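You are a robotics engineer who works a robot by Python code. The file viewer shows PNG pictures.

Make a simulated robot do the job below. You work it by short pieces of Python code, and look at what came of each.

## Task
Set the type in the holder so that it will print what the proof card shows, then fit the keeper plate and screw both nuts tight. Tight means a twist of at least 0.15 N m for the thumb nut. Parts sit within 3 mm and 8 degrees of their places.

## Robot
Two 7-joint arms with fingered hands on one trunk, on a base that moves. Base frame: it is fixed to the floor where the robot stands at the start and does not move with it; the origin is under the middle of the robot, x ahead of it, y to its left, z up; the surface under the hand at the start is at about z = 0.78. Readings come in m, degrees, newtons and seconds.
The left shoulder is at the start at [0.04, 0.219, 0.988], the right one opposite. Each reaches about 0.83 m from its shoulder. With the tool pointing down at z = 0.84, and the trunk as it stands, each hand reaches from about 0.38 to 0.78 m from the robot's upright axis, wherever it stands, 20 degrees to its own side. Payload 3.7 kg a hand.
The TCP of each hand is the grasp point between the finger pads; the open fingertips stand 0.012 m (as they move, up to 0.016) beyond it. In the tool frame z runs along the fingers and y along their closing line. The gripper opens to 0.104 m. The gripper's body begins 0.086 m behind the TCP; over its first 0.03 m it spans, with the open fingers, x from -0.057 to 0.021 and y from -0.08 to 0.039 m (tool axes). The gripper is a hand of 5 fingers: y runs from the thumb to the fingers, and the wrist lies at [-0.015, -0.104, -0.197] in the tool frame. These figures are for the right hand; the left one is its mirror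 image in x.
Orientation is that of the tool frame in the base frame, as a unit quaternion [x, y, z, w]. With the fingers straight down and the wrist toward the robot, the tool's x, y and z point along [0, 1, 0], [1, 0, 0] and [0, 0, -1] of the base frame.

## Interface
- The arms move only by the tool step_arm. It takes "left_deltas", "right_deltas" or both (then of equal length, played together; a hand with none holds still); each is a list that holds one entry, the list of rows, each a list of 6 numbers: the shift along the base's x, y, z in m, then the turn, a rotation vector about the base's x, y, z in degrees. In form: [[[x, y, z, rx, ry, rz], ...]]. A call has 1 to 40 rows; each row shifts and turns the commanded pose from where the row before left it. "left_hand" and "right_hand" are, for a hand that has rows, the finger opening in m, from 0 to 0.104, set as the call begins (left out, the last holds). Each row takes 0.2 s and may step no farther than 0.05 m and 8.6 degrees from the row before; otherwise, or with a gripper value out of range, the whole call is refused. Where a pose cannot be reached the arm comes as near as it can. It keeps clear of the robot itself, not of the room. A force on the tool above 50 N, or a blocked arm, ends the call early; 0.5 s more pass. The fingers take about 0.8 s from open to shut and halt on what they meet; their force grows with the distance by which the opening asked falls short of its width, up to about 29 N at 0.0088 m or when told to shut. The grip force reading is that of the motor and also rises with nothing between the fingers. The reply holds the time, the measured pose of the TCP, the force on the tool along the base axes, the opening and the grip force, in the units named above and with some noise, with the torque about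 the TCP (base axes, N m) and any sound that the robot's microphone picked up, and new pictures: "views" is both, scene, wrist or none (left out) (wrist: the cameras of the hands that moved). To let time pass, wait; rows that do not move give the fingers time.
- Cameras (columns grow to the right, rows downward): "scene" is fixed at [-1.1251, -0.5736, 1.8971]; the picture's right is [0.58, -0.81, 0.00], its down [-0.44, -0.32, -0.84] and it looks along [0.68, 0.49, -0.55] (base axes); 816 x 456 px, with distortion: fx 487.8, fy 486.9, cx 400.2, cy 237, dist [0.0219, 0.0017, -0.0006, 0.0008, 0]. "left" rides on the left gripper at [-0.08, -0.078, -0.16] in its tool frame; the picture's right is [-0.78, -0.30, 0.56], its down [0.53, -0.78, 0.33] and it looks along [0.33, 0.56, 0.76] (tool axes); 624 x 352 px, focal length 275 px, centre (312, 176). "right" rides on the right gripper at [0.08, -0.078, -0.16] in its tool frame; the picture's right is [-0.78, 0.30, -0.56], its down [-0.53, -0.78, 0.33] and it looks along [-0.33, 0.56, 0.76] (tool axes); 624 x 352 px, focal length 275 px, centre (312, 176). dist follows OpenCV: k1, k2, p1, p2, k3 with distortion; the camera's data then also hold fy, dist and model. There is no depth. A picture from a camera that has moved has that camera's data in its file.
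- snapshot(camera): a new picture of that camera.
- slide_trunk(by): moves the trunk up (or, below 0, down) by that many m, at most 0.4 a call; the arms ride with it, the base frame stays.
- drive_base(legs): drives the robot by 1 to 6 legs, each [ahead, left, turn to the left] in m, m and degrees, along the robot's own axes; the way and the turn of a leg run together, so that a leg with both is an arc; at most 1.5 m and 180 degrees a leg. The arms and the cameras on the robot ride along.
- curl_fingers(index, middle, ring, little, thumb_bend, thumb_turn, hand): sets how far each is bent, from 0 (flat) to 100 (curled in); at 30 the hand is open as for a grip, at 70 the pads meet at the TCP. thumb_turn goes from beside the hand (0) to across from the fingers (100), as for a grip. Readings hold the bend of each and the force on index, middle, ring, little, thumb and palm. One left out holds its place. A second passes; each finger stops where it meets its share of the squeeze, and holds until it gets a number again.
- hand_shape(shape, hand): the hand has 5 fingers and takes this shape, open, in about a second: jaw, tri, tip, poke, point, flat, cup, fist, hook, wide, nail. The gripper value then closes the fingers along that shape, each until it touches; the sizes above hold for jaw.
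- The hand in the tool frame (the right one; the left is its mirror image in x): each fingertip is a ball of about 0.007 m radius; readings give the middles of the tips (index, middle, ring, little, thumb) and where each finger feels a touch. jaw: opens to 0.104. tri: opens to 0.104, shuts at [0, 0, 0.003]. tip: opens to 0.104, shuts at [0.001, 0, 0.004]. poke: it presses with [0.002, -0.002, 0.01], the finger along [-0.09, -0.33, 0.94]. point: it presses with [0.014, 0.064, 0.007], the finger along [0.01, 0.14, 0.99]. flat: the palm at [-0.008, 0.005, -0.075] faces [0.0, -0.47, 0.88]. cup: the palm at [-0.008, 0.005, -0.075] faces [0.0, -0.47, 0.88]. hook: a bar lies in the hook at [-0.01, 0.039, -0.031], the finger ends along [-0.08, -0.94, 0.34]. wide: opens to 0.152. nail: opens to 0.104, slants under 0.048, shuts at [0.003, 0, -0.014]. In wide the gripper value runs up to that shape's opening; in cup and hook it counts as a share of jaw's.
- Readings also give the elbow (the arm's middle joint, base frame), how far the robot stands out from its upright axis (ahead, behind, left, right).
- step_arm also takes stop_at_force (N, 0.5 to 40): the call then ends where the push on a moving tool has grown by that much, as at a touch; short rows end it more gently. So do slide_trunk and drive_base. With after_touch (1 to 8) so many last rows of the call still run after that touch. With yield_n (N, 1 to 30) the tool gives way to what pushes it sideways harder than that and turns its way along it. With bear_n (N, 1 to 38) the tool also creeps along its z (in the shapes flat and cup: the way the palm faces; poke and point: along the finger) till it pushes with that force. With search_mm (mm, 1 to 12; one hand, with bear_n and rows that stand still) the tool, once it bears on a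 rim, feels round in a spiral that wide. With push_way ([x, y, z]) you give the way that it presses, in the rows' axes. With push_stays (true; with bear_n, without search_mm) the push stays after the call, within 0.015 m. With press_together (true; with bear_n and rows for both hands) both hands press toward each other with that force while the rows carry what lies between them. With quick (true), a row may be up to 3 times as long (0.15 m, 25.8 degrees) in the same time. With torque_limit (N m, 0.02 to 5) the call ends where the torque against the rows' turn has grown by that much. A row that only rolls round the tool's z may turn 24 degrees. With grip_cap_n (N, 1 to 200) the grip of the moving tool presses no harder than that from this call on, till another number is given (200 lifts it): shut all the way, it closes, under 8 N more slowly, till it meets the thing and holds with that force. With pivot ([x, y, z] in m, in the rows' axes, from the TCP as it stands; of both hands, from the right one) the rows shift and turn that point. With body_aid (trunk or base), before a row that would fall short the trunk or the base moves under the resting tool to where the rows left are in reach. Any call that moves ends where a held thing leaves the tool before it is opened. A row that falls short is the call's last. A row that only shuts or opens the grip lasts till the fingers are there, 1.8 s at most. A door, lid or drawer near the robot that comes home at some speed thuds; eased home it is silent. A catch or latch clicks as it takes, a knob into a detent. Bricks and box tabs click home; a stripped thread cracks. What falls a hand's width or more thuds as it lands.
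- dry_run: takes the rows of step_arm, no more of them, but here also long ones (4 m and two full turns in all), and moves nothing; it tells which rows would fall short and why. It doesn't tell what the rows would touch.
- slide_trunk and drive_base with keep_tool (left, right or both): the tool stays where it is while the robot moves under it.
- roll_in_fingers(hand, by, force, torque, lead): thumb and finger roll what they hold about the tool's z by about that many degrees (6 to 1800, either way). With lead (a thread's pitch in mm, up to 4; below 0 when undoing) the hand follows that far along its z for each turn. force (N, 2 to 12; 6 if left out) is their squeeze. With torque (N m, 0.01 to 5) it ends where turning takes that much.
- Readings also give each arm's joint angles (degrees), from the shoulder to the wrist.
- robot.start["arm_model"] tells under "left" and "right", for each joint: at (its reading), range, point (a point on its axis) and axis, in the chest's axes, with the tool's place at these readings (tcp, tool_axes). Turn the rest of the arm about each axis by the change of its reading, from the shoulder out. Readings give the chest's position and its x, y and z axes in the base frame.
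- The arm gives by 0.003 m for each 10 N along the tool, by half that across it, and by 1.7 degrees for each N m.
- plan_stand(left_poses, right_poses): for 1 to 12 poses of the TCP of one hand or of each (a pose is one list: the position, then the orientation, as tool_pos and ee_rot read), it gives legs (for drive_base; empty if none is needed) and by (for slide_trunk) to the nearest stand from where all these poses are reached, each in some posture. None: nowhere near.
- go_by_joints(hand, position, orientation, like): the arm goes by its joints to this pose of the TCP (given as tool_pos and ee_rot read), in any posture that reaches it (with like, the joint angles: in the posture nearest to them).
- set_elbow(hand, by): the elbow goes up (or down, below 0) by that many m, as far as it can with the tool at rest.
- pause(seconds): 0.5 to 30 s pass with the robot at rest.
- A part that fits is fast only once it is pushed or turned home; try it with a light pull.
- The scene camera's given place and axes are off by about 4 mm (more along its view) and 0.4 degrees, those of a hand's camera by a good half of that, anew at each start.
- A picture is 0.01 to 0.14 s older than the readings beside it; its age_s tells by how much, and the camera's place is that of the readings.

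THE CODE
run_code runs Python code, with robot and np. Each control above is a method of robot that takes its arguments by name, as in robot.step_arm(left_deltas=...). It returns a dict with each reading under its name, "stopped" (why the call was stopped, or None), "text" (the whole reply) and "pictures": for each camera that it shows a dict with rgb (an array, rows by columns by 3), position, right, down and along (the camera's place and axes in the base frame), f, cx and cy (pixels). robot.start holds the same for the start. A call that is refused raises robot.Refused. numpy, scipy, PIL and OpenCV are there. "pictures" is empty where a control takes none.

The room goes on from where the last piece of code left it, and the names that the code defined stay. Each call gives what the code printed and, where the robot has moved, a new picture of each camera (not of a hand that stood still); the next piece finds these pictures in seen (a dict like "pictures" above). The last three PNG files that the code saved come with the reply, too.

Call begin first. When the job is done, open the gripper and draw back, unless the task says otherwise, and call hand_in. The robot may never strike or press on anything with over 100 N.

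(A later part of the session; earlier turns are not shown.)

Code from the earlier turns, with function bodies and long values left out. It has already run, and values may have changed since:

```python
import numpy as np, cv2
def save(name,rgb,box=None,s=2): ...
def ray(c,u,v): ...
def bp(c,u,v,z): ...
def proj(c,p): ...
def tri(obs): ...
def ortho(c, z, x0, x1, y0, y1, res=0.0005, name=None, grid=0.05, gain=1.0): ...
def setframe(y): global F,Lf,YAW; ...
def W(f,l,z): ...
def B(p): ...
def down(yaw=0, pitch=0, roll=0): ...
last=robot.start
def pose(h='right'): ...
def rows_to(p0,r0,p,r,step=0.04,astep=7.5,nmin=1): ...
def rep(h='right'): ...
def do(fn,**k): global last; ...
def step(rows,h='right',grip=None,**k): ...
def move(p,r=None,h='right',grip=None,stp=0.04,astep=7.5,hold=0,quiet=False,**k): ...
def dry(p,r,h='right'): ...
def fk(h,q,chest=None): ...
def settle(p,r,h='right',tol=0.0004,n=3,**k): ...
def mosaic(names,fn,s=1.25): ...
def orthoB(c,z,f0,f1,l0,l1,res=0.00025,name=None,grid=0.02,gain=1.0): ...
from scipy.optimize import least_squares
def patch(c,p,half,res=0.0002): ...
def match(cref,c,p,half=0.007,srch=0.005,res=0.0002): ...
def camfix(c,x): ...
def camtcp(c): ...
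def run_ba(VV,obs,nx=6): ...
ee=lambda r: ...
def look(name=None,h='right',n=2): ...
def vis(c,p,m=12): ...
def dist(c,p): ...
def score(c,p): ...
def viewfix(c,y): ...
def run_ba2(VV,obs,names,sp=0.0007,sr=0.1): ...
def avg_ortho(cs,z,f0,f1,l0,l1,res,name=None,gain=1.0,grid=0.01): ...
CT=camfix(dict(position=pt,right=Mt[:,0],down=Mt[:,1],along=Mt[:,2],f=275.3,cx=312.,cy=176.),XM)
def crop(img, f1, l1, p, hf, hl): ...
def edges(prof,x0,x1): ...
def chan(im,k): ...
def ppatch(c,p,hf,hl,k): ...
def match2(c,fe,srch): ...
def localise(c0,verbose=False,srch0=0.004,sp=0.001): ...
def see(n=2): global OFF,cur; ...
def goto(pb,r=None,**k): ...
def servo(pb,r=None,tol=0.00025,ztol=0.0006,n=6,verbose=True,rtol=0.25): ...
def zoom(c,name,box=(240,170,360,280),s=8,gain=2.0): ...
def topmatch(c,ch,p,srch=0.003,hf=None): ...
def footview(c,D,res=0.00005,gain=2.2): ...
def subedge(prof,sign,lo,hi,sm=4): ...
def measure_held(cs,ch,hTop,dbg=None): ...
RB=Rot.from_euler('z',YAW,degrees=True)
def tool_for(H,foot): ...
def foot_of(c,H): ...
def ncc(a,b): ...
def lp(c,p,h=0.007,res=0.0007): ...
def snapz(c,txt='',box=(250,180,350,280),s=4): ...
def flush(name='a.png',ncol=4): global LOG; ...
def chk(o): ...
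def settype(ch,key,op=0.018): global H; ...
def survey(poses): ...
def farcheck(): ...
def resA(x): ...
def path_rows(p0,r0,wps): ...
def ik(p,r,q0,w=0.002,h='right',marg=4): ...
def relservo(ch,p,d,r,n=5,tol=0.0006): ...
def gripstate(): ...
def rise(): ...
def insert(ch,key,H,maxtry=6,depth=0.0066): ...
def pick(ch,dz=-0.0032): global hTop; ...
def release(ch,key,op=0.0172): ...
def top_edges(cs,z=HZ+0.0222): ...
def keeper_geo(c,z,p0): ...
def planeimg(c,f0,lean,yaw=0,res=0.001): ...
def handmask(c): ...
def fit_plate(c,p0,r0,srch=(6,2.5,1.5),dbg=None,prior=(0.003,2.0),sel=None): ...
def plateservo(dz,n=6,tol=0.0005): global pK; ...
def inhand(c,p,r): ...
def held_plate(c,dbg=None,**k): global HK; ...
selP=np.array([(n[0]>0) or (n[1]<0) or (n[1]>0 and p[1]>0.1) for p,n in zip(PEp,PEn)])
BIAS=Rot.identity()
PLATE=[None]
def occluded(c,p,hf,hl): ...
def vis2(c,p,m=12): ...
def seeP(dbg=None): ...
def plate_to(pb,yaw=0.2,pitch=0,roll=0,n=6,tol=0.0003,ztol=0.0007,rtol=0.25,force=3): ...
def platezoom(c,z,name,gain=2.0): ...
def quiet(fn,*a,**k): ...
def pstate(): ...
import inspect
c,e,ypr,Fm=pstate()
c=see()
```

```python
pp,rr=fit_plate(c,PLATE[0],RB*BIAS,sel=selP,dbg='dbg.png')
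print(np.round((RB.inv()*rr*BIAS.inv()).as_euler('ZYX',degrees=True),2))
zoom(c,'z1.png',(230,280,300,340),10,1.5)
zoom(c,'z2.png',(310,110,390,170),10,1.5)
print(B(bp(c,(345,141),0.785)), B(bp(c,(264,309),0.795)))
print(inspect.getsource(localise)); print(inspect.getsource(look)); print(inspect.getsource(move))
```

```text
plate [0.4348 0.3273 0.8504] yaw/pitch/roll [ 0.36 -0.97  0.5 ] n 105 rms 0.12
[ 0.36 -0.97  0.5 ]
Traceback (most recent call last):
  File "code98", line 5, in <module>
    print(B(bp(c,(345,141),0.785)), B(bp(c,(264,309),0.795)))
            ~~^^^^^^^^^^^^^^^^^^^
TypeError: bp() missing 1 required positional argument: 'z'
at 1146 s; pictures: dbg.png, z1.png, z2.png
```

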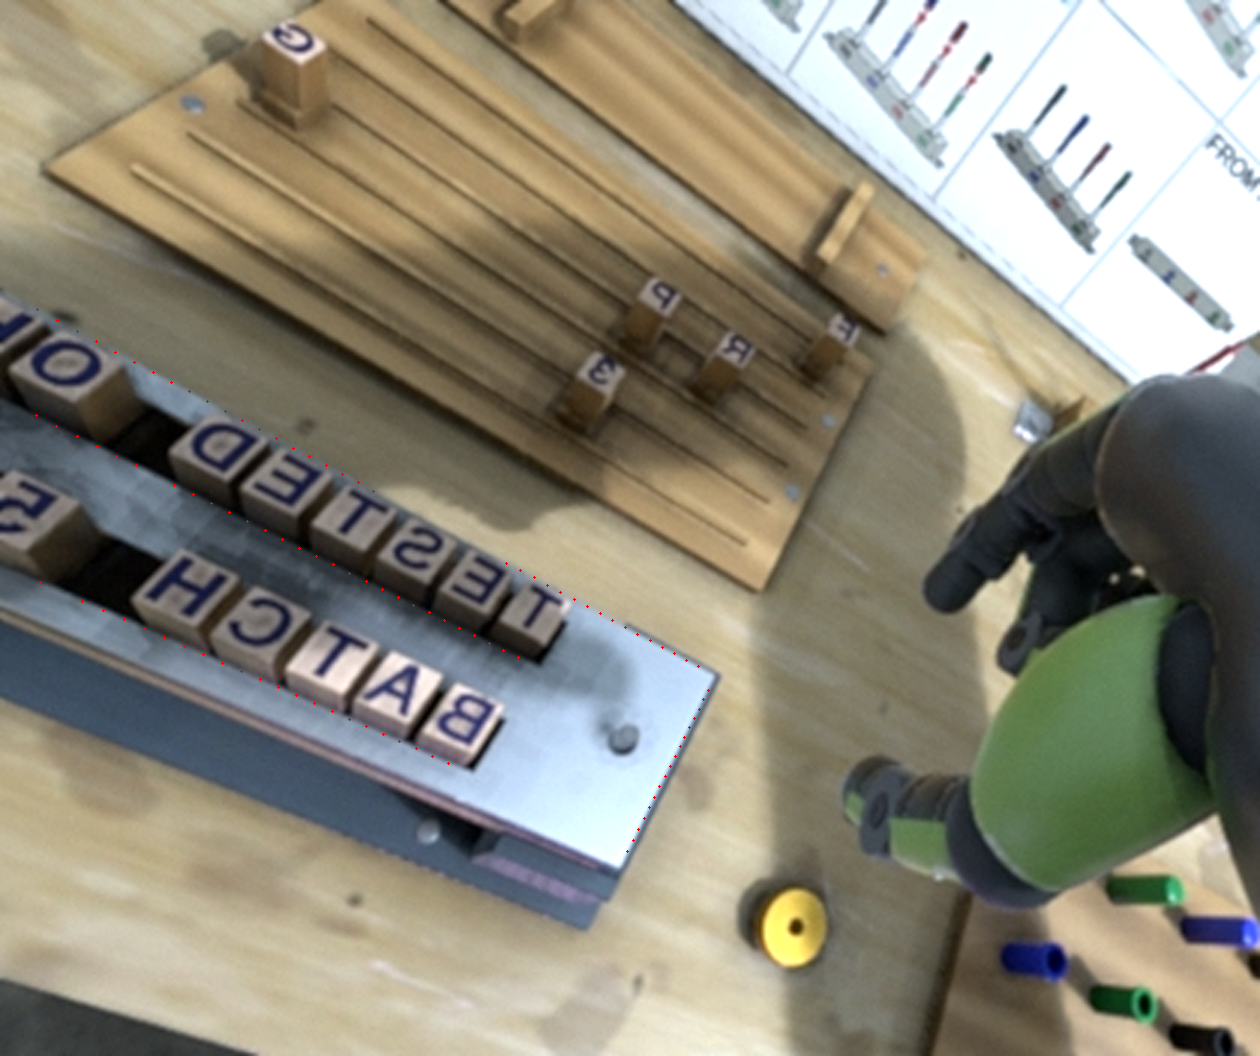

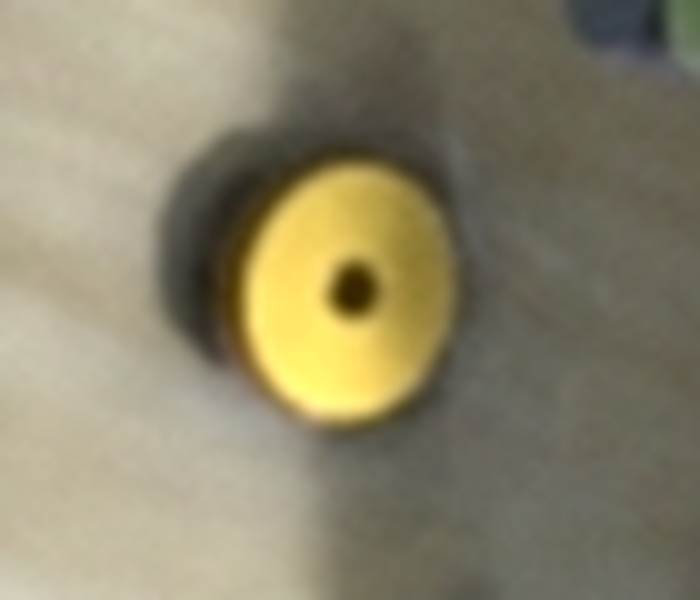

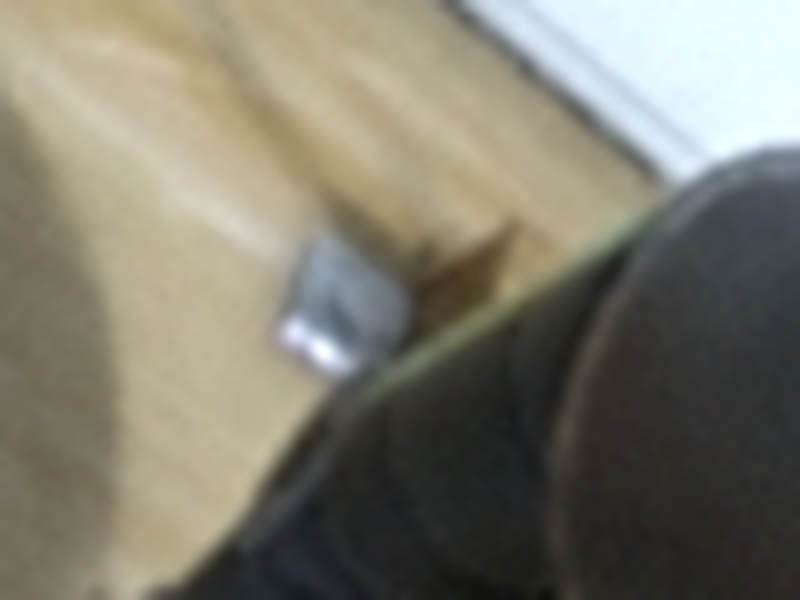

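```python
V=[c]
print(last['right_joint angles'] if 'right_joint angles' in last else [k for k in last if 'joint' in k])
print([k for k in last])
for pb in [(0.417,0.137,0.86),(0.417,0.137,0.79),(0.4355,0.2313,0.86),(0.4355,0.4253,0.86)]:
    print(pb); dry(W(*pb),down())
```

```text
[131.6, 24.3, -103.7, 119.9, -84.6, 98.9, -53.6]
['stopped', 'text', 't', 'left_tool_pos', 'left_ee_rot', 'left_contact_force', 'left_torque', 'left_gripper_width', 'left_grasp_force', 'left_shape', 'left_bend', 'left_finger forces', 'left_fingertips', 'left_joint angles', 'left_elbow', 'right_tool_pos', 'right_ee_rot', 'right_contact_force', 'right_torque', 'right_gripper_width', 'right_grasp_force', 'right_shape', 'right_bend', 'right_finger forces', 'right_fingertips', 'right_joint angles', 'right_elbow', 'trunk travel left (down, up)', 'robot x, y, heading', 'stands out', 'chest position', 'chest axes', 'pictures', 'arm_model', "right joints allow a turn about the tool's z of", "left joints allow a turn about the tool's z of", 'left_mean force', 'right_mean force', 'right_touch', 'stopped in row 9 (right hand)', 'stopped in row 2 (right hand)', 'stopped in row 12 (right hand)', 'heard', 'stopped in row 13 (right hand)', 'stopped in row 17 (right hand)', 'stopped in row 10 (right hand)', 'stopped in row 1 (right hand)']
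(0.417, 0.137, 0.86)
every row is in reach
right fingertips at the last pose, as now bent (base frame): [[0.434, -0.166, 0.858], [0.404, -0.154, 0.908], [0.392, -0.164, 0.916], [0.384, -0.173, 0.923], [0.391, -0.132, 0.858]]
(0.417, 0.137, 0.79)
every row is in reach
right fingertips at the last pose, as now bent (base frame): [[0.434, -0.166, 0.788], [0.404, -0.154, 0.838], [0.392, -0.164, 0.846], [0.384, -0.173, 0.853], [0.391, -0.132, 0.788]]
(0.4355, 0.2313, 0.86)
every row is in reach
right fingertips at the last pose, as now bent (base frame): [[0.507, -0.103, 0.858], [0.477, -0.091, 0.908], [0.465, -0.102, 0.916], [0.456, -0.111, 0.923], [0.463, -0.069, 0.858]]
(0.4355, 0.4253, 0.86)
every row is in reach
right fingertips at the last pose, as now bent (base frame): [[0.627, 0.049, 0.858], [0.597, 0.061, 0.908], [0.585, 0.051, 0.916], [0.577, 0.042, 0.923], [0.584, 0.083, 0.858]]
at 1146 s; pictures: scene
```

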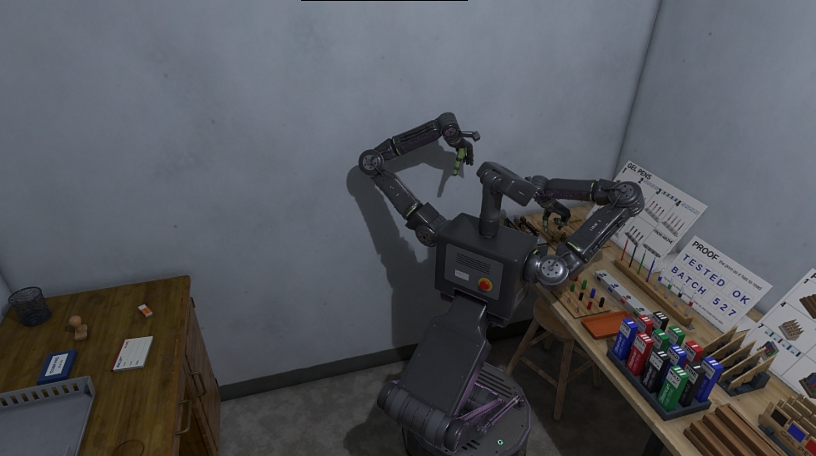

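```python
V={'n0':c}
goto((0.425,0.14,0.90),down(),stop_at_force=6); rep()
c1=see(); print(c1['n'],c1.get('err'),last['right_joint angles']); V['n1']=c1
goto((0.42,0.137,0.835),down(),stop_at_force=4); rep()
c2=see(); print(c2['n'],c2.get('err'),last['right_joint angles']); V['n2']=c2
def nutfit(c,pb,rad=0.02):
    uv=proj(c,W(*pb)); im=c['rgb'].astype(np.float32)
    return uv
for k in ('n0','n1','n2'):
    cc=V[k]; uv=proj(cc,W(0.417,0.137,0.795)); print(uv)
    zoom(cc,k+'.png',(int(uv[0])-40,int(uv[1])-35,int(uv[0])+40,int(uv[1])+35),10,1.3)
```

```text
t=1149.4 right B [0.4236 0.1416 0.8996] F [ 0.3  0.4 -0.6] w 0.0413 g 0.0 elbowB [ 0.508 -0.083  1.185] stop: None
14 0.23579193359446637 [132.6, 26.1, -103.0, 133.7, -81.4, 98.3, -41.9]
t=1152.9 right B [0.4151 0.1394 0.8365] F [0.1 0.3 0.5] w 0.0413 g 0.1 elbowB [ 0.518 -0.05   1.158] stop: None
6 0.5950387708710755 [125.9, 22.1, -109.0, 138.3, -89.7, 94.5, -31.9]
[264.66037264 310.18653042]
[248.21291756 253.90940308]
[278.07933636 233.84215568]
at 1153 s; pictures: scene, right, n0.png, n1.png, n2.png
```

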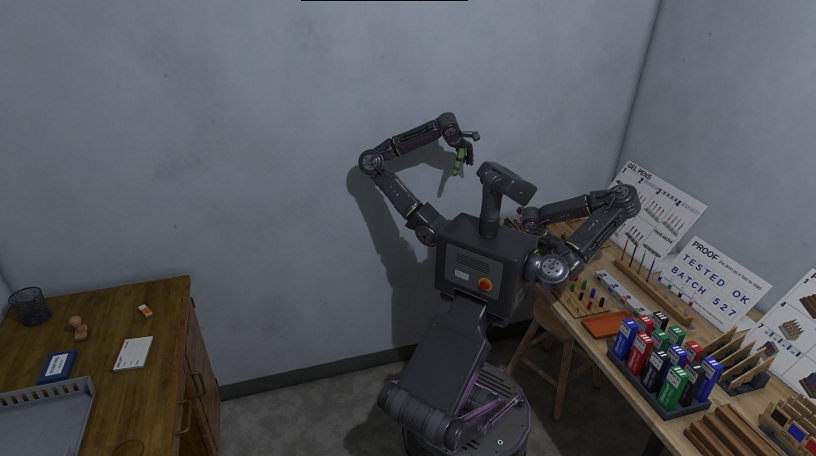

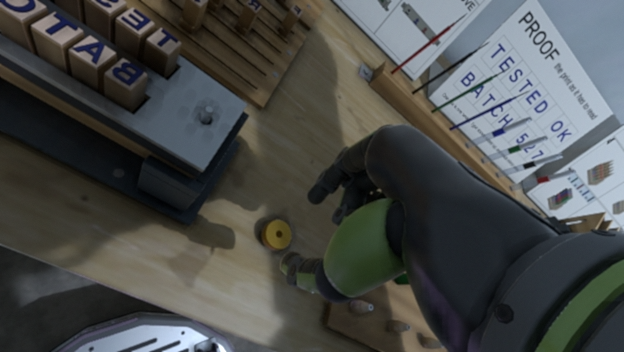

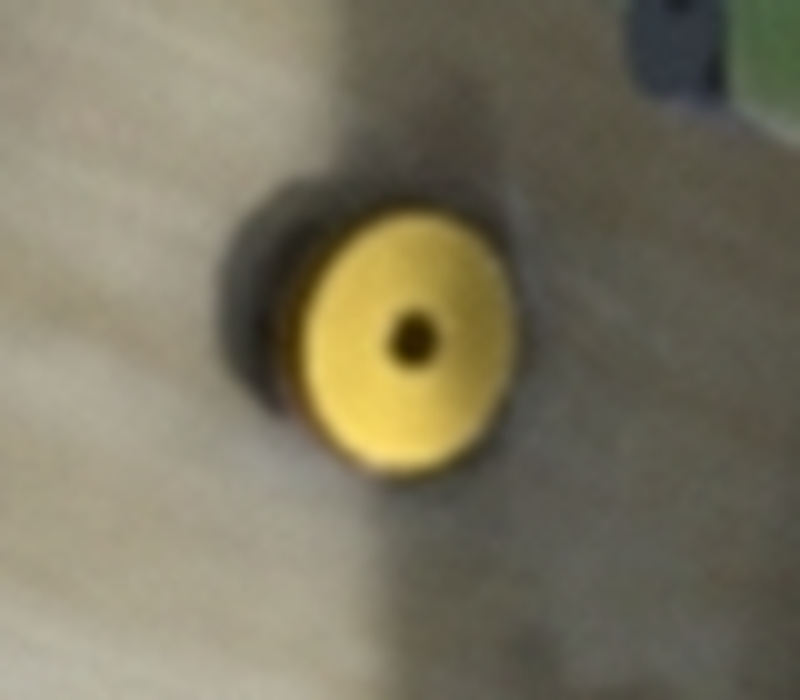

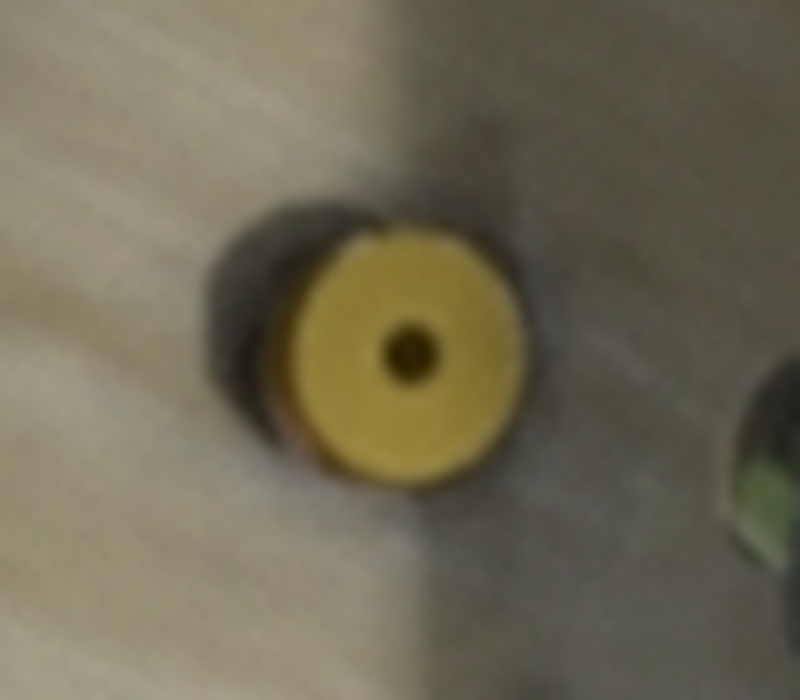

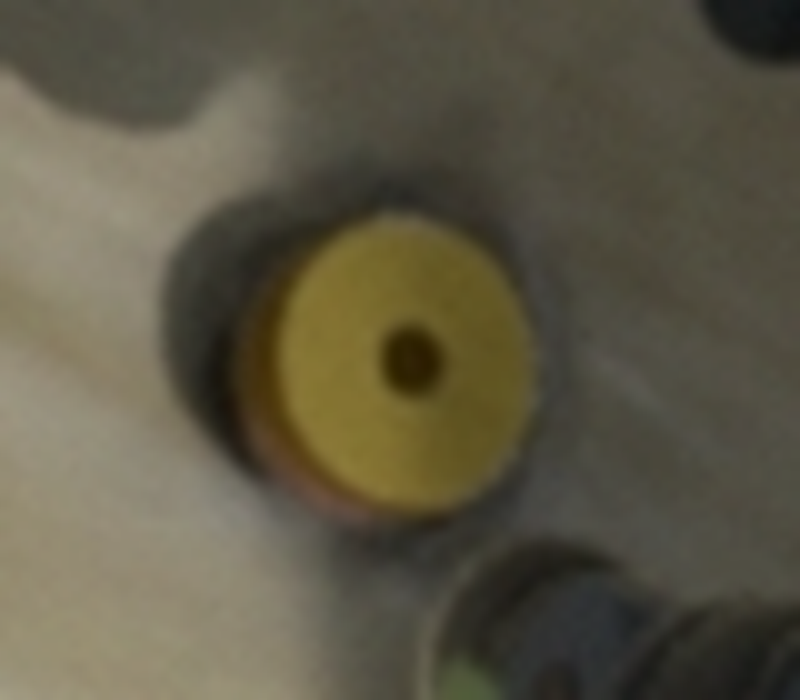

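```python
def hole_uv(c,uv0,r=6):
    im=cv2.GaussianBlur(c['rgb'].astype(np.float32)[...,:2].mean(2),(0,0),0.6)
    u0,v0=int(round(uv0[0])),int(round(uv0[1]))
    s=im[v0-r:v0+r+1,u0-r:u0+r+1]; j,i=np.unravel_index(np.argmin(cv2.GaussianBlur(s,(0,0),1.0)),s.shape); u0+=i-r; v0+=j-r
    r=5; s=im[v0-r:v0+r+1,u0-r:u0+r+1]; hi=np.percentile(s,75); w=np.clip((hi+s.min())/2+0.25*(hi-s.min())-s,0,None)
    yy,xx=np.mgrid[-r:r+1,-r:r+1]; w*= (xx**2+yy**2<=22)
    return np.array([u0+(w*xx).sum()/w.sum(),v0+(w*yy).sum()/w.sum()])
def rim(c,p,R,nrm=None,srch=3,mask=True):
    G=cv2.GaussianBlur(c['rgb'][...,1].astype(np.float32)*1.0+c['rgb'][...,0]*0.3-1.3*c['rgb'][...,2],(0,0),0.5)
    a=np.radians(np.arange(0,360,8)); D=np.c_[np.cos(a),np.sin(a),0*a]
    if nrm is not None: D=nrm.apply(D)
    uv=proj(c,p+R*D); nn=proj(c,p+(R+0.001)*D)-uv; nn/=np.linalg.norm(nn,axis=1)[:,None]
    ts=np.arange(-srch,srch+.01,0.25); I=[];Q=[]
    for i in range(len(a)):
        pts=uv[i]+ts[:,None]*nn[i]
        pr=cv2.remap(G,pts[None,:,0].astype(np.float32),pts[None,:,1].astype(np.float32),cv2.INTER_CUBIC)[0]; g=-np.gradient(pr,0.25); k=int(np.argmax(g))
        if g[k]<4 or k<2 or k>len(ts)-3: continue
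        w=np.clip(g-0.5*g[k],0,None)*(np.abs(ts-ts[k])<1.3); I.append(i);Q.append(uv[i]+nn[i]*(w*ts).sum()/w.sum())
    return D[I],np.array(Q),nn[I]
obs=[]
for k in ('n0','n1','n2'):
    cc=V[k]; uv=hole_uv(cc,proj(cc,W(0.417,0.137,0.795))); obs.append((cc,*uv)); print(uv)
p,er=tri(obs); print(B(p),er)
for k in ('n0','n1','n2'):
    cc=V[k]; uv=hole_uv(cc,proj(cc,p))
    for z in (p[2],):
        q=bp(cc,*uv,z); D,Q,N=rim(cc,q,0.012)
        P=np.array([bp(cc,*x,z) for x in Q])
        s=least_squares(lambda x:np.linalg.norm(P[:,:2]-x[:2],axis=1)-x[2],[q[0],q[1],0.012],loss='soft_l1',f_scale=0.0002)
        print(k,z,np.round(B(q),4),np.round(B(np.r_[s.x[:2],z]),4),'R',round(s.x[2],5),len(Q))
c=V['n2']; zoom(c,'z1.png',(170,85,240,145),12,1.5)
```

```text
[265.56833069 308.46807876]
[248.66403611 252.96554579]
[279.01658012 233.69349815]
[0.41911349 0.13523834 0.79128418] [array([-0.2,  0.1]), array([0.5, 0.2]), array([-0.4, -0.4])]
n0 0.7912841792238827 [0.4193 0.1351 0.7913] [0.4189 0.1363 0.7913] R 0.0122 45
n1 0.7912841792238827 [0.4191 0.1358 0.7913] [0.4187 0.1362 0.7913] R 0.01224 45
n2 0.7912841792238827 [0.4189 0.1348 0.7913] [0.4184 0.1356 0.7913] R 0.01225 43
at 1153 s; pictures: z1.png
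```

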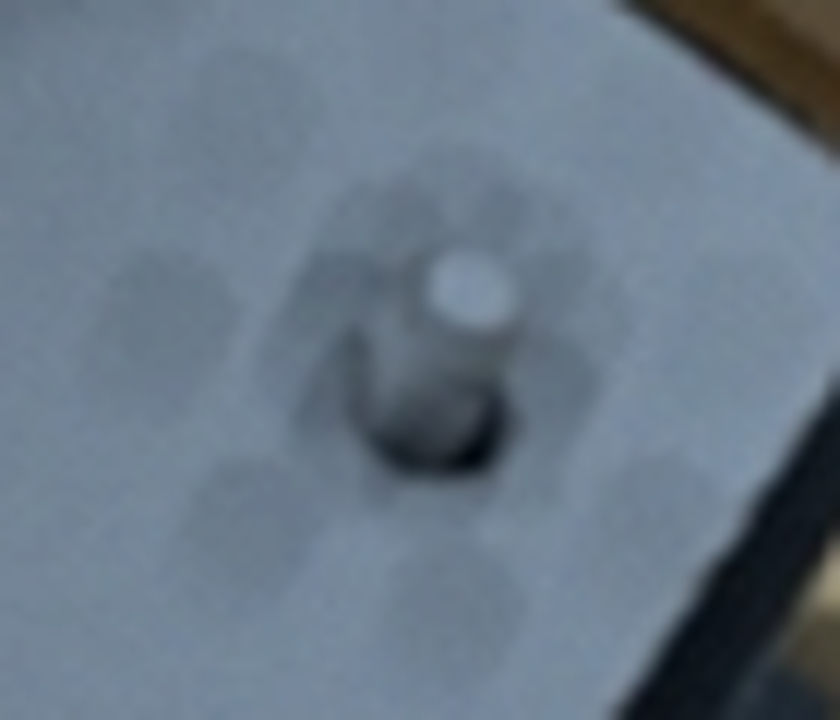

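```python
goto((0.42,0.137,0.89),down(),stop_at_force=6)
goto((0.53,0.12,0.88),down(),stop_at_force=6); rep()
c3=see(); V['n3']=c3; print(c3['n'],c3.get('err'),B(c3['position']))
goto((0.53,0.17,0.86),down(),stop_at_force=6); rep()
c4=see(); V['n4']=c4; print(c4['n'],c4.get('err'),B(c4['position']))
def nut_multi(cs,p0,R=0.012):
    x=np.r_[p0,R]
    for it in range(3):
        data=[(cc,)+rim(cc,x[:3],x[3],srch=4 if it==0 else 2) for cc in cs]
        def res(x): return np.concatenate([((proj(cc,x[:3]+x[3]*D)-Q)*N).sum(1) for cc,D,Q,N in data if len(D)])
        s=least_squares(res,x,loss='soft_l1',f_scale=0.3,x_scale=0.001); x=s.x
    print(np.round(B(x[:3]),4),x[3],np.median(np.abs(s.fun)),[len(d[1]) for d in data]); return x
for k in ('n3','n4'):
    cc=V[k]; uv=proj(cc,W(0.4187,0.136,0.7913)); print(uv)
x=nut_multi([V[k] for k in ('n0','n1','n2','n3','n4') if proj(V[k],W(0.4187,0.136,0.7913))[1]<335],W(0.4187,0.136,0.7925))
```

```text
t=1161.6 right B [0.5278 0.121  0.8785] F [ 0.3 -0.1 -0.4] w 0.0413 g 0.0 elbowB [ 0.535 -0.157  1.138] stop: None
3 0.037461704710232746 [0.44850217 0.2003625  1.04062472]
t=1165.2 right B [0.5297 0.1742 0.8627] F [ 0.7 -0.2 -0.9] w 0.0413 g 0.0 elbowB [ 0.54  -0.103  1.139] stop: None
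5 0.21843414390894683 [0.4513533  0.25299004 1.02390532]
[174.40203302 373.25689478]
[244.50189795 407.70517722]
[0.4192 0.1352 0.789 ] 0.01233513150085361 0.24181586784456166 [45, 45, 44]
at 1166 s; pictures: scene, right
```

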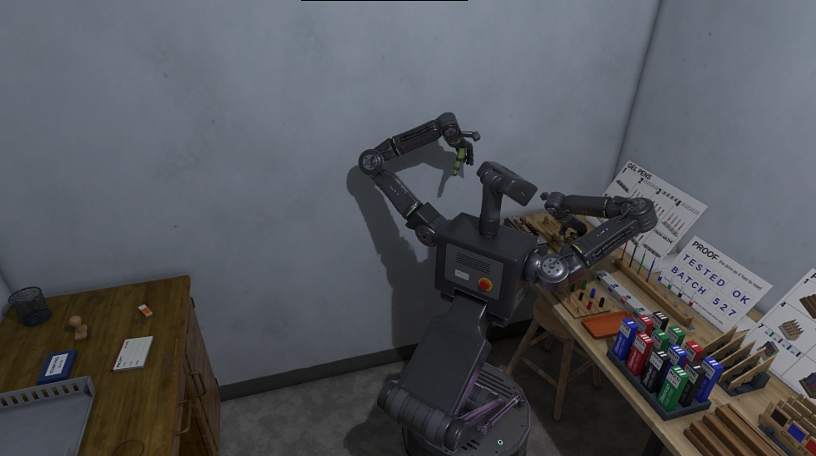

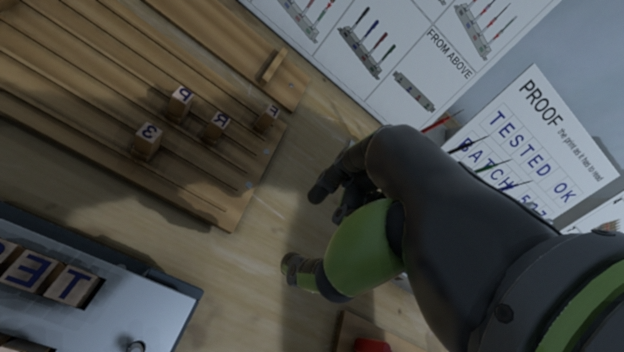

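```python
goto((0.50,0.14,0.86),down(),stop_at_force=6)
goto((0.4187,0.136,0.83),down(),grip=0.004,stop_at_force=4,grip_cap_n=6); 
c=see(); print(B(c['vp']),B(c['tp']),c['n'])
goto((0.4187,0.136,0.812),down(),stop_at_force=2); rep()
def touch(dz=0.02,f=1.5,stp=0.001):
    n=int(dz/stp)
    step([[0,0,-stp,0,0,0]]*n,stop_at_force=f); st=last['stopped']
    step([[0]*6]*3); p,r=pose()
    print('touch',st is not None,np.round(B(p),4),'F',np.round(B(last['right_mean force']),1),last['right_finger forces'],np.round([B(t) for t in last['right_fingertips']],4)[[0,4]])
touch(0.016)
c=look(); zoom(c,'z1.png',(256,180,356,270),9,1.5)
step([[0,0,0.006,0,0,0]]*2)
goto((0.455,0.136,0.812),down(),stop_at_force=2)
goto((0.455,0.136,0.798),down(),stop_at_force=2)
touch(0.016)
step([[0,0,0.01,0,0,0]]*3)
```

```text
[0.41840572 0.13824821 0.83122356] [0.4167107  0.14137102 0.8312    ] 6
t=1173.8 right B [0.4174 0.1367 0.8131] F [ 0.2  0.3 -0.6] w 0.0028 g 0.0 elbowB [ 0.524 -0.036  1.136] stop: None
touch True [0.4162 0.1363 0.804 ] F [ 0.3 -0.1  0.2] [0.1, 0.0, 0.0, 0.0, 0.0, 0.1] [[-0.0045  0.0074  0.0041]
 [ 0.0055 -0.0072  0.0031]]
touch True [0.4541 0.1398 0.7916] F [-0.5 -0.1  1.5] [0.0, 0.0, 0.0, 0.1, 1.5, 0.1] [[-0.0045  0.0074  0.0041]
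 [ 0.0055 -0.0072  0.0031]]
at 1185 s; pictures: scene, right, z1.png
```

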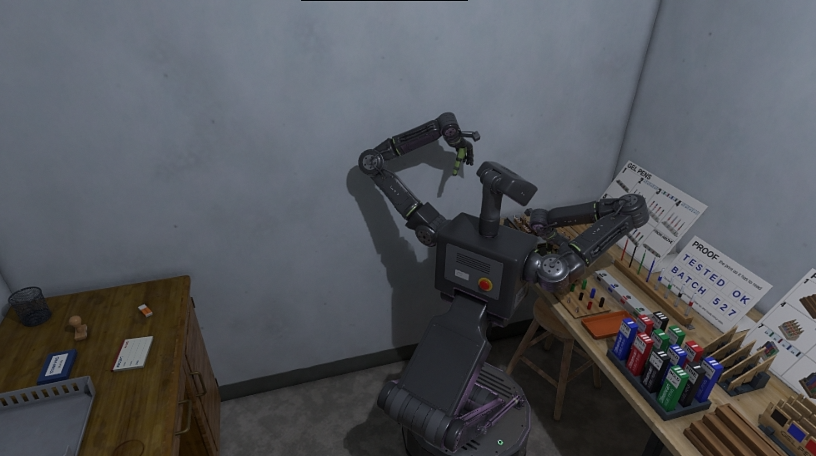

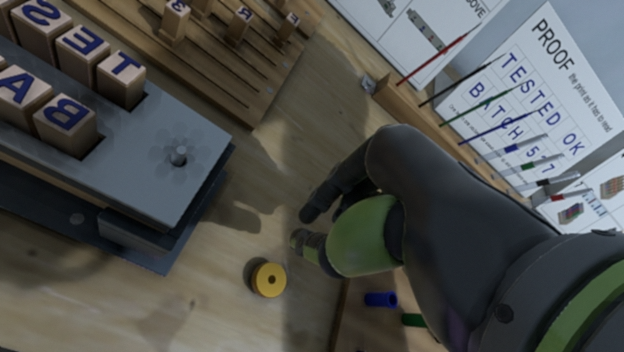

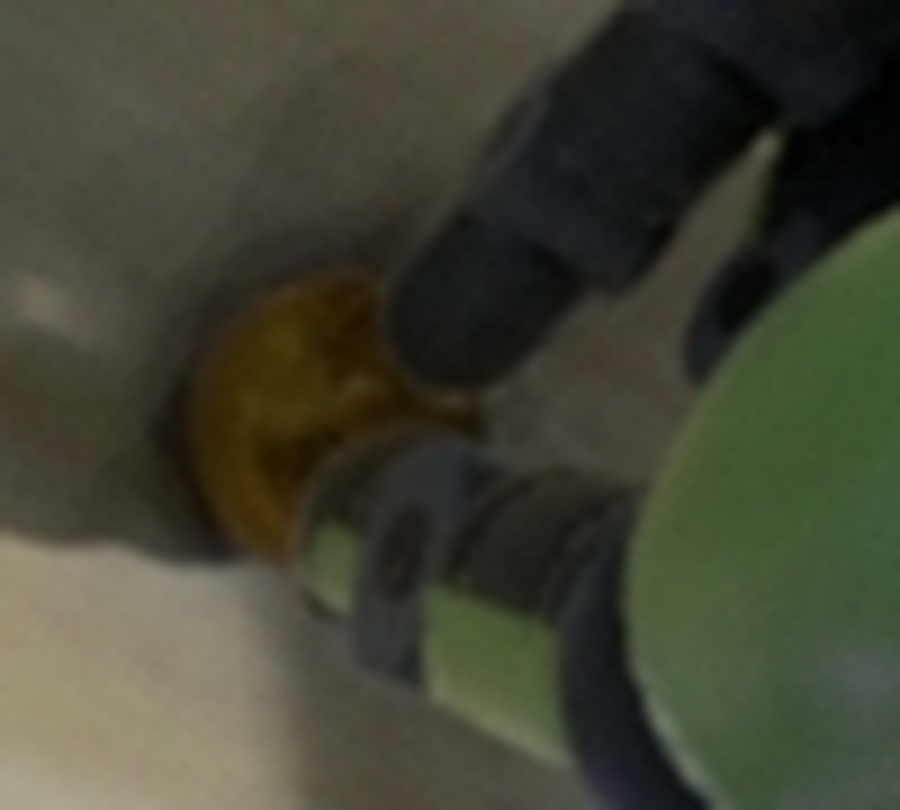

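```python
def nut1(c,pb,R=0.01225,z=None,nrm=None):
    x=W(*pb).copy()
    for it in range(3):
        D,Q,N=rim(c,x,R,srch=5 if it==0 else 2)
        hm=handmask(c); ok=np.array([not hm[int(min(351,max(0,q[1]))),int(min(623,max(0,q[0])))] for q in Q]) if False else np.ones(len(Q),bool)
        s=least_squares(lambda y:((proj(c,np.r_[y,x[2]]+R*D)-Q)*N).sum(1),x[:2],loss='cauchy',f_scale=0.4,x_scale=0.001); x[:2]=s.x
    return x,len(D),np.median(np.abs(s.fun))
goto((0.4187,0.136,0.825),down(),grip=0.036,stop_at_force=3)
c=see(); x,n,er=nut1(c,(0.4187,0.136,0.7915)); print(B(x),n,er,B(c['vp']),c['n']); print(last['right_fingertips'],last['right_joint angles'])
NUT=B(x)
for i in range(3):
    e=NUT-B(c['vp']); e[2]=0.806-B(c['vp'])[2]; e[1]-=0.001
    step([W(*e).tolist()+[0,0,0]],stop_at_force=2)
    c=see(); x,n,er=nut1(c,NUT); NUT=B(x); print(np.round(NUT,4),n,round(er,2),np.round(B(c['vp']),4),np.round(B(c['tp']),4),c['n'])
zoom(c,'z1.png',(256,180,356,270),9,1.8)
```

```text
[0.41819962 0.13537066 0.7915    ] 44 0.18079919020712823 [0.41786222 0.13697443 0.82412204] 4
[[-0.0009, 0.0257, 0.0042], [-0.0091, -0.0038, -0.0465], [-0.0246, -0.0077, -0.0551], [-0.0366, -0.0087, -0.0622], [0.0003, -0.0262, 0.0037]] [121.4, 21.9, -108.6, 138.5, -93.2, 96.8, -30.4]
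[0.4187 0.1357 0.7915] 43 0.22 [0.419  0.135  0.8064] [0.4179 0.1379 0.806 ] 2
[0.4186 0.1354 0.7915] 43 0.29 [0.4181 0.1342 0.8061] [0.417  0.1373 0.8046] 3
[0.4185 0.1355 0.7915] 42 0.34 [0.4181 0.1342 0.8061] [0.417  0.1373 0.8047] 3
at 1191 s; pictures: scene, right, z1.png
```

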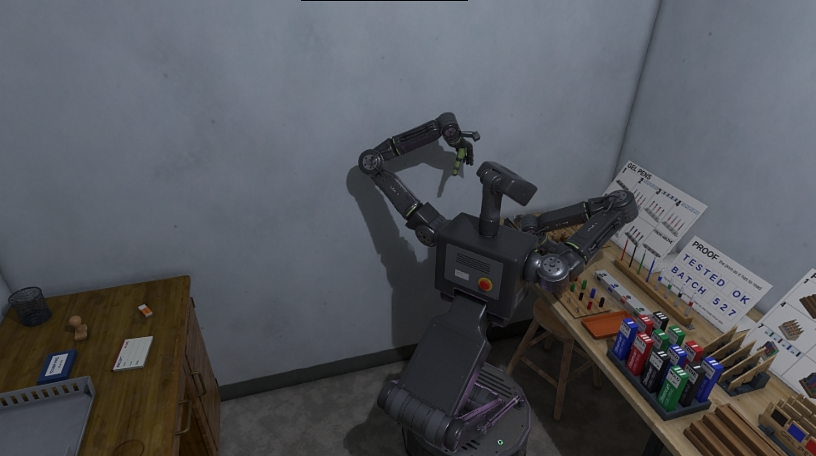

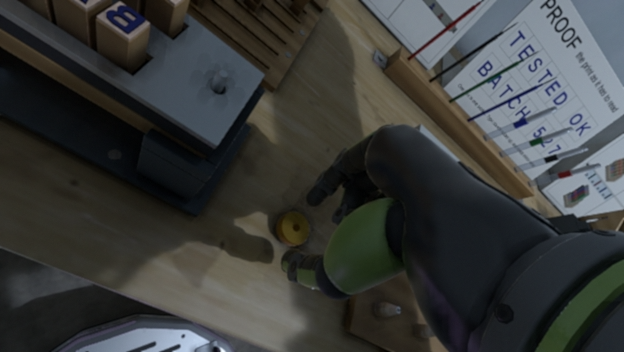

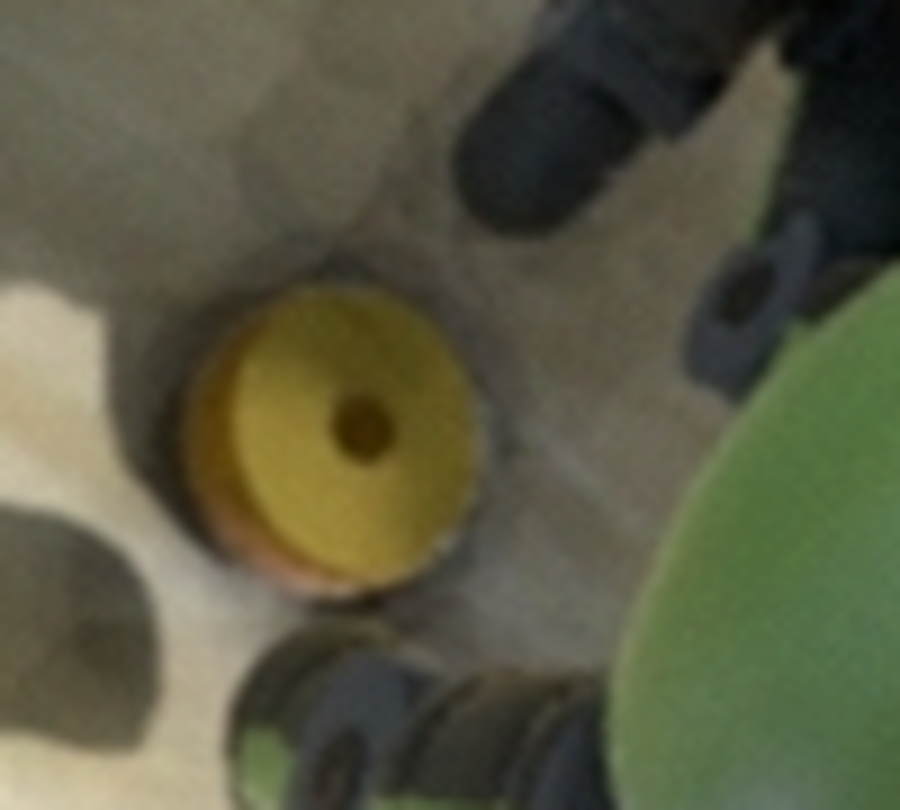

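```python
step([W(0.0004,0.0012,-0.004).tolist()+[0,0,0],[0,0,-0.004,0,0,0]],stop_at_force=2)
c=see(); x,n,er=nut1(c,NUT); print(np.round(B(x),4),np.round(B(c['vp']),4),c['n'])
e=B(x)-B(c['vp']); 
step([W(e[0],e[1],-0.002).tolist()+[0,0,0]],stop_at_force=1.5)
touch(0.008)
c=see(); x,n,er=nut1(c,NUT); print(np.round(B(x),4),np.round(B(c['vp']),4),c['n'])
zoom(c,'z1.png',(256,180,356,270),9,1.8)
```

```text
[0.4177 0.1361 0.7915] [0.42   0.1354 0.7969] 2
touch True [0.4166 0.1362 0.7924] F [-0.3  0.1  1.6] [0.2, 0.1, 0.0, 0.0, 1.5, 0.0] [[-0.0166  0.0196  0.0042]
 [ 0.0164 -0.0204  0.0037]]
[0.4178 0.1364 0.7915] [0.4178 0.1346 0.791 ] 2
at 1196 s; pictures: scene, right, z1.png
```

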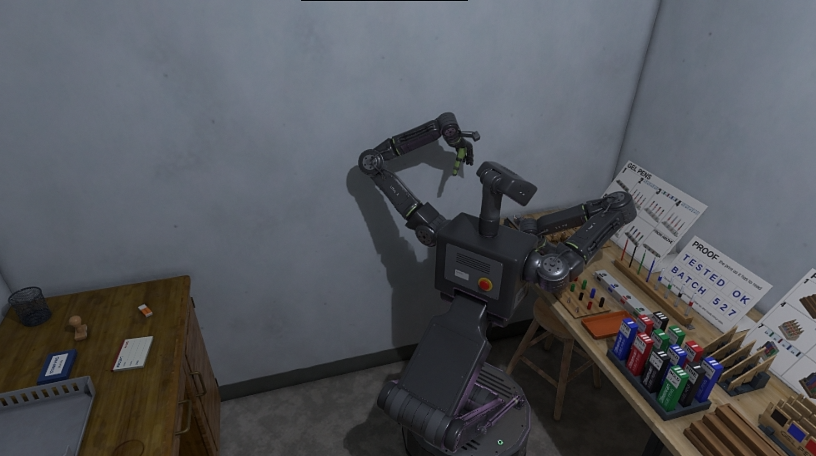

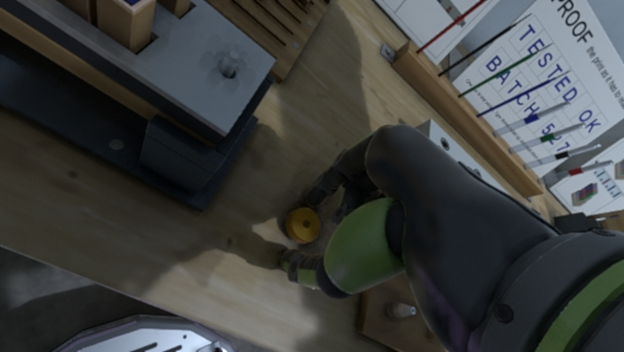

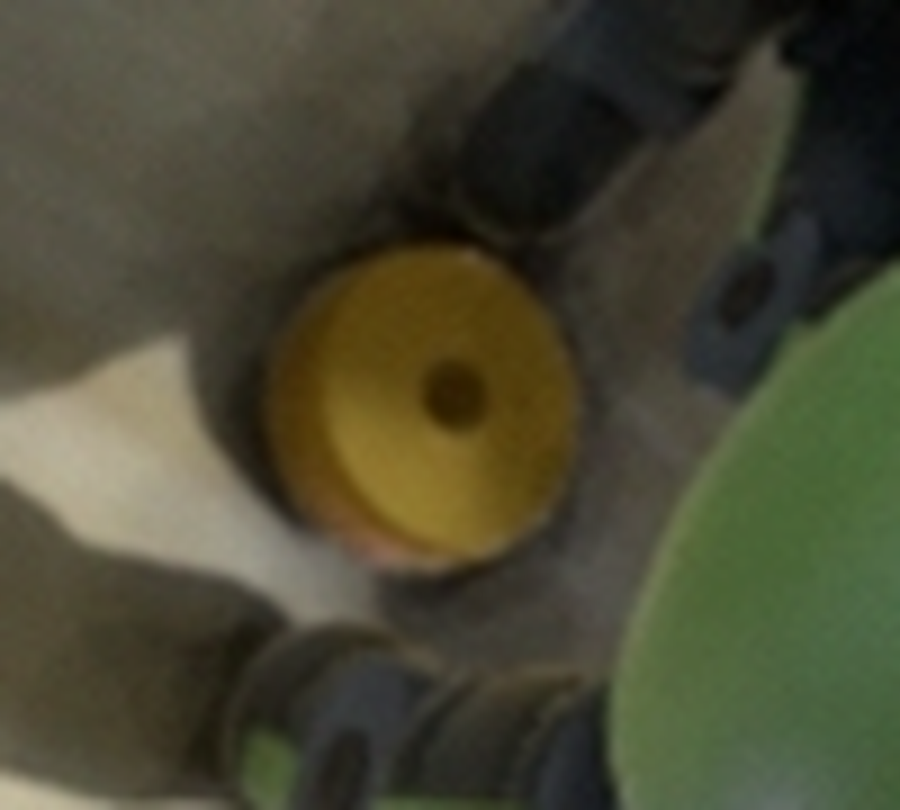

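```python
step([[0,0,0.0007,0,0,0]])
step([[0]*6]*5,grip=0.0,grip_cap_n=7); rep(); print(last['right_finger forces'],last['right_fingertips'])
c=look(); zoom(c,'z1.png',(266,185,346,265),9,1.8)
step([[0,0,0.004,0,0,0]]*3+[[0,0,0.01,0,0,0]]*3+[[0]*6]*3); rep(); print(last['right_finger forces'],last['right_mean force'])
c=look(); zoom(c,'z2.png',(266,185,346,265),9,1.8)
```

```text
t=1199.3 right B [0.4154 0.1373 0.7936] F [-0.6 -0.6  1.3] w 0.0186 g 3.4 elbowB [ 0.531 -0.024  1.122] stop: None
[3.3, 0.1, 0.0, 0.0, 3.3, 0.0] [[-0.0003, 0.0176, 0.0039], [-0.0078, -0.0039, -0.0538], [-0.0254, -0.0064, -0.0621], [-0.0351, -0.0072, -0.0672], [0.0002, -0.018, 0.0028]]
t=1201.9 right B [0.4158 0.1359 0.8343] F [-0.3 -1.  -0.2] w 0.018 g 3.1 elbowB [ 0.526 -0.046  1.145] stop: None
[3.3, 0.0, 0.1, 0.0, 3.3, 0.0] [-0.06, 0.14, -0.51]
at 1202 s; pictures: scene, right, z1.png, z2.png
```

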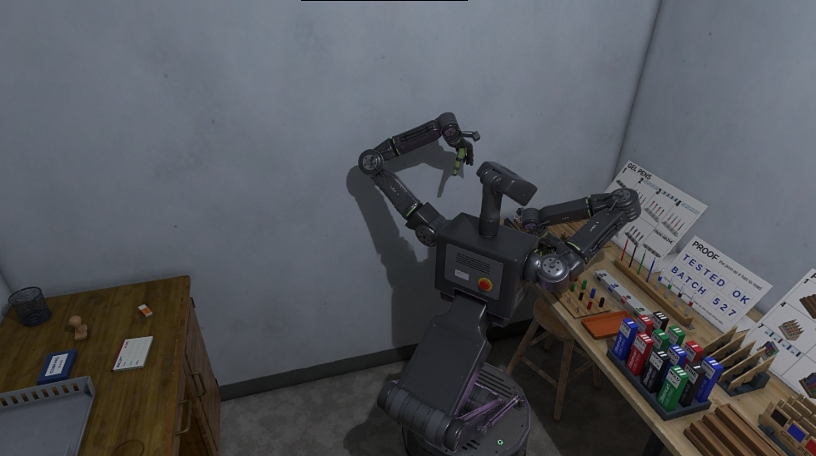

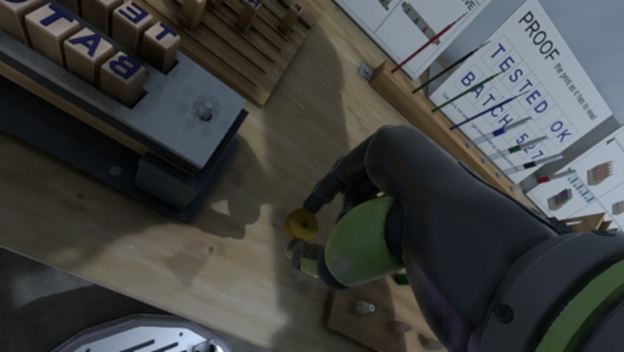

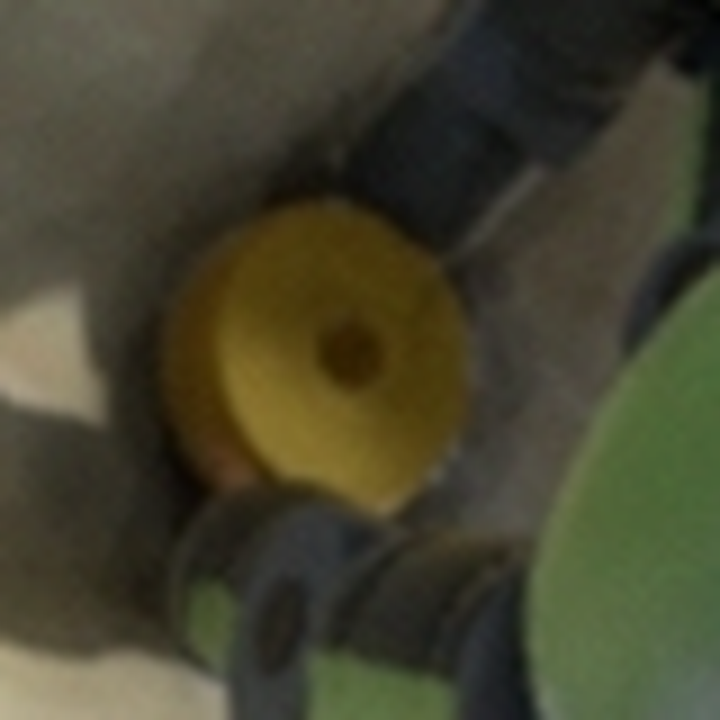

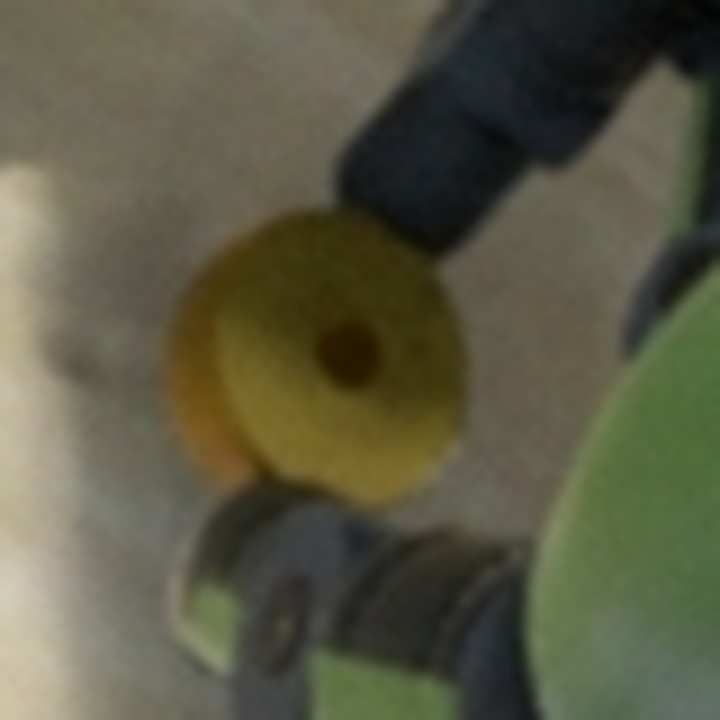

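```python
def nut_in_hand(c,z=0.0):
    uv=hole_uv(c,(305,224),r=5); d=ray(CT,*uv); t=(z-CT['position'][2])/d[2]; return CT['position']+t*d,uv
print(nut_in_hand(c))
goto((0.42,0.15,0.905),down(),stp=0.015,stop_at_force=6)
R1=down(25)
dry(W(0.4355,0.4253,0.905),R1)
goto((0.44,0.36,0.905),down(10),stp=0.02); rep()
ca=see(); print(ca['n'],ca.get('err'),nut_in_hand(ca))
goto((0.4355,0.4253,0.90),R1,stp=0.02,stop_at_force=4); rep()
cb=see(); print(cb['n'],cb.get('err'),nut_in_hand(cb),last['right_joint angles'], last["right joints allow a turn about the tool's z of"])
for nm,cc in (('z1.png',ca),('z2.png',cb)):
    uv=proj(cc,W(0.4355,0.4253,0.86)); print(uv); zoom(cc,nm,(int(uv[0])-30,int(uv[1])-30,int(uv[0])+30,int(uv[1])+30),12,1.5)
```

```text
(array([ 1.95188431e-03, -5.94755043e-05,  0.00000000e+00]), array([304.49422659, 223.64020321]))
every row is in reach
right fingertips at the last pose, as now bent (base frame): [[0.624, 0.061, 0.902], [0.6, 0.058, 0.96], [0.594, 0.042, 0.968], [0.591, 0.032, 0.973], [0.589, 0.07, 0.903]]
t=1208.7 right B [0.4395 0.3651 0.9066] F [-0.1 -0.6 -0.6] w 0.018 g 3.2 elbowB [0.46  0.065 1.148] stop: None
11 0.2723939162395573 (array([ 0.0021513 , -0.00036831,  0.        ]), array([304.13830996, 223.88689123]))
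t=1213.1 right B [0.4357 0.4277 0.8986] F [ 0.3 -0.1  0.5] w 0.018 g 3.1 elbowB [0.463 0.098 1.096] stop: None
8 0.25414462158441636 (array([ 0.00222646, -0.00039129,  0.        ]), array([304.04489308, 223.86467382])) [109.7, -4.8, -94.7, 74.4, -106.3, 90.6, -88.2] [40.0, -70.0]
[212.93319298 193.08601065]
[279.05469051 236.37851776]
at 1214 s; pictures: scene, right, z1.png, z2.png
```

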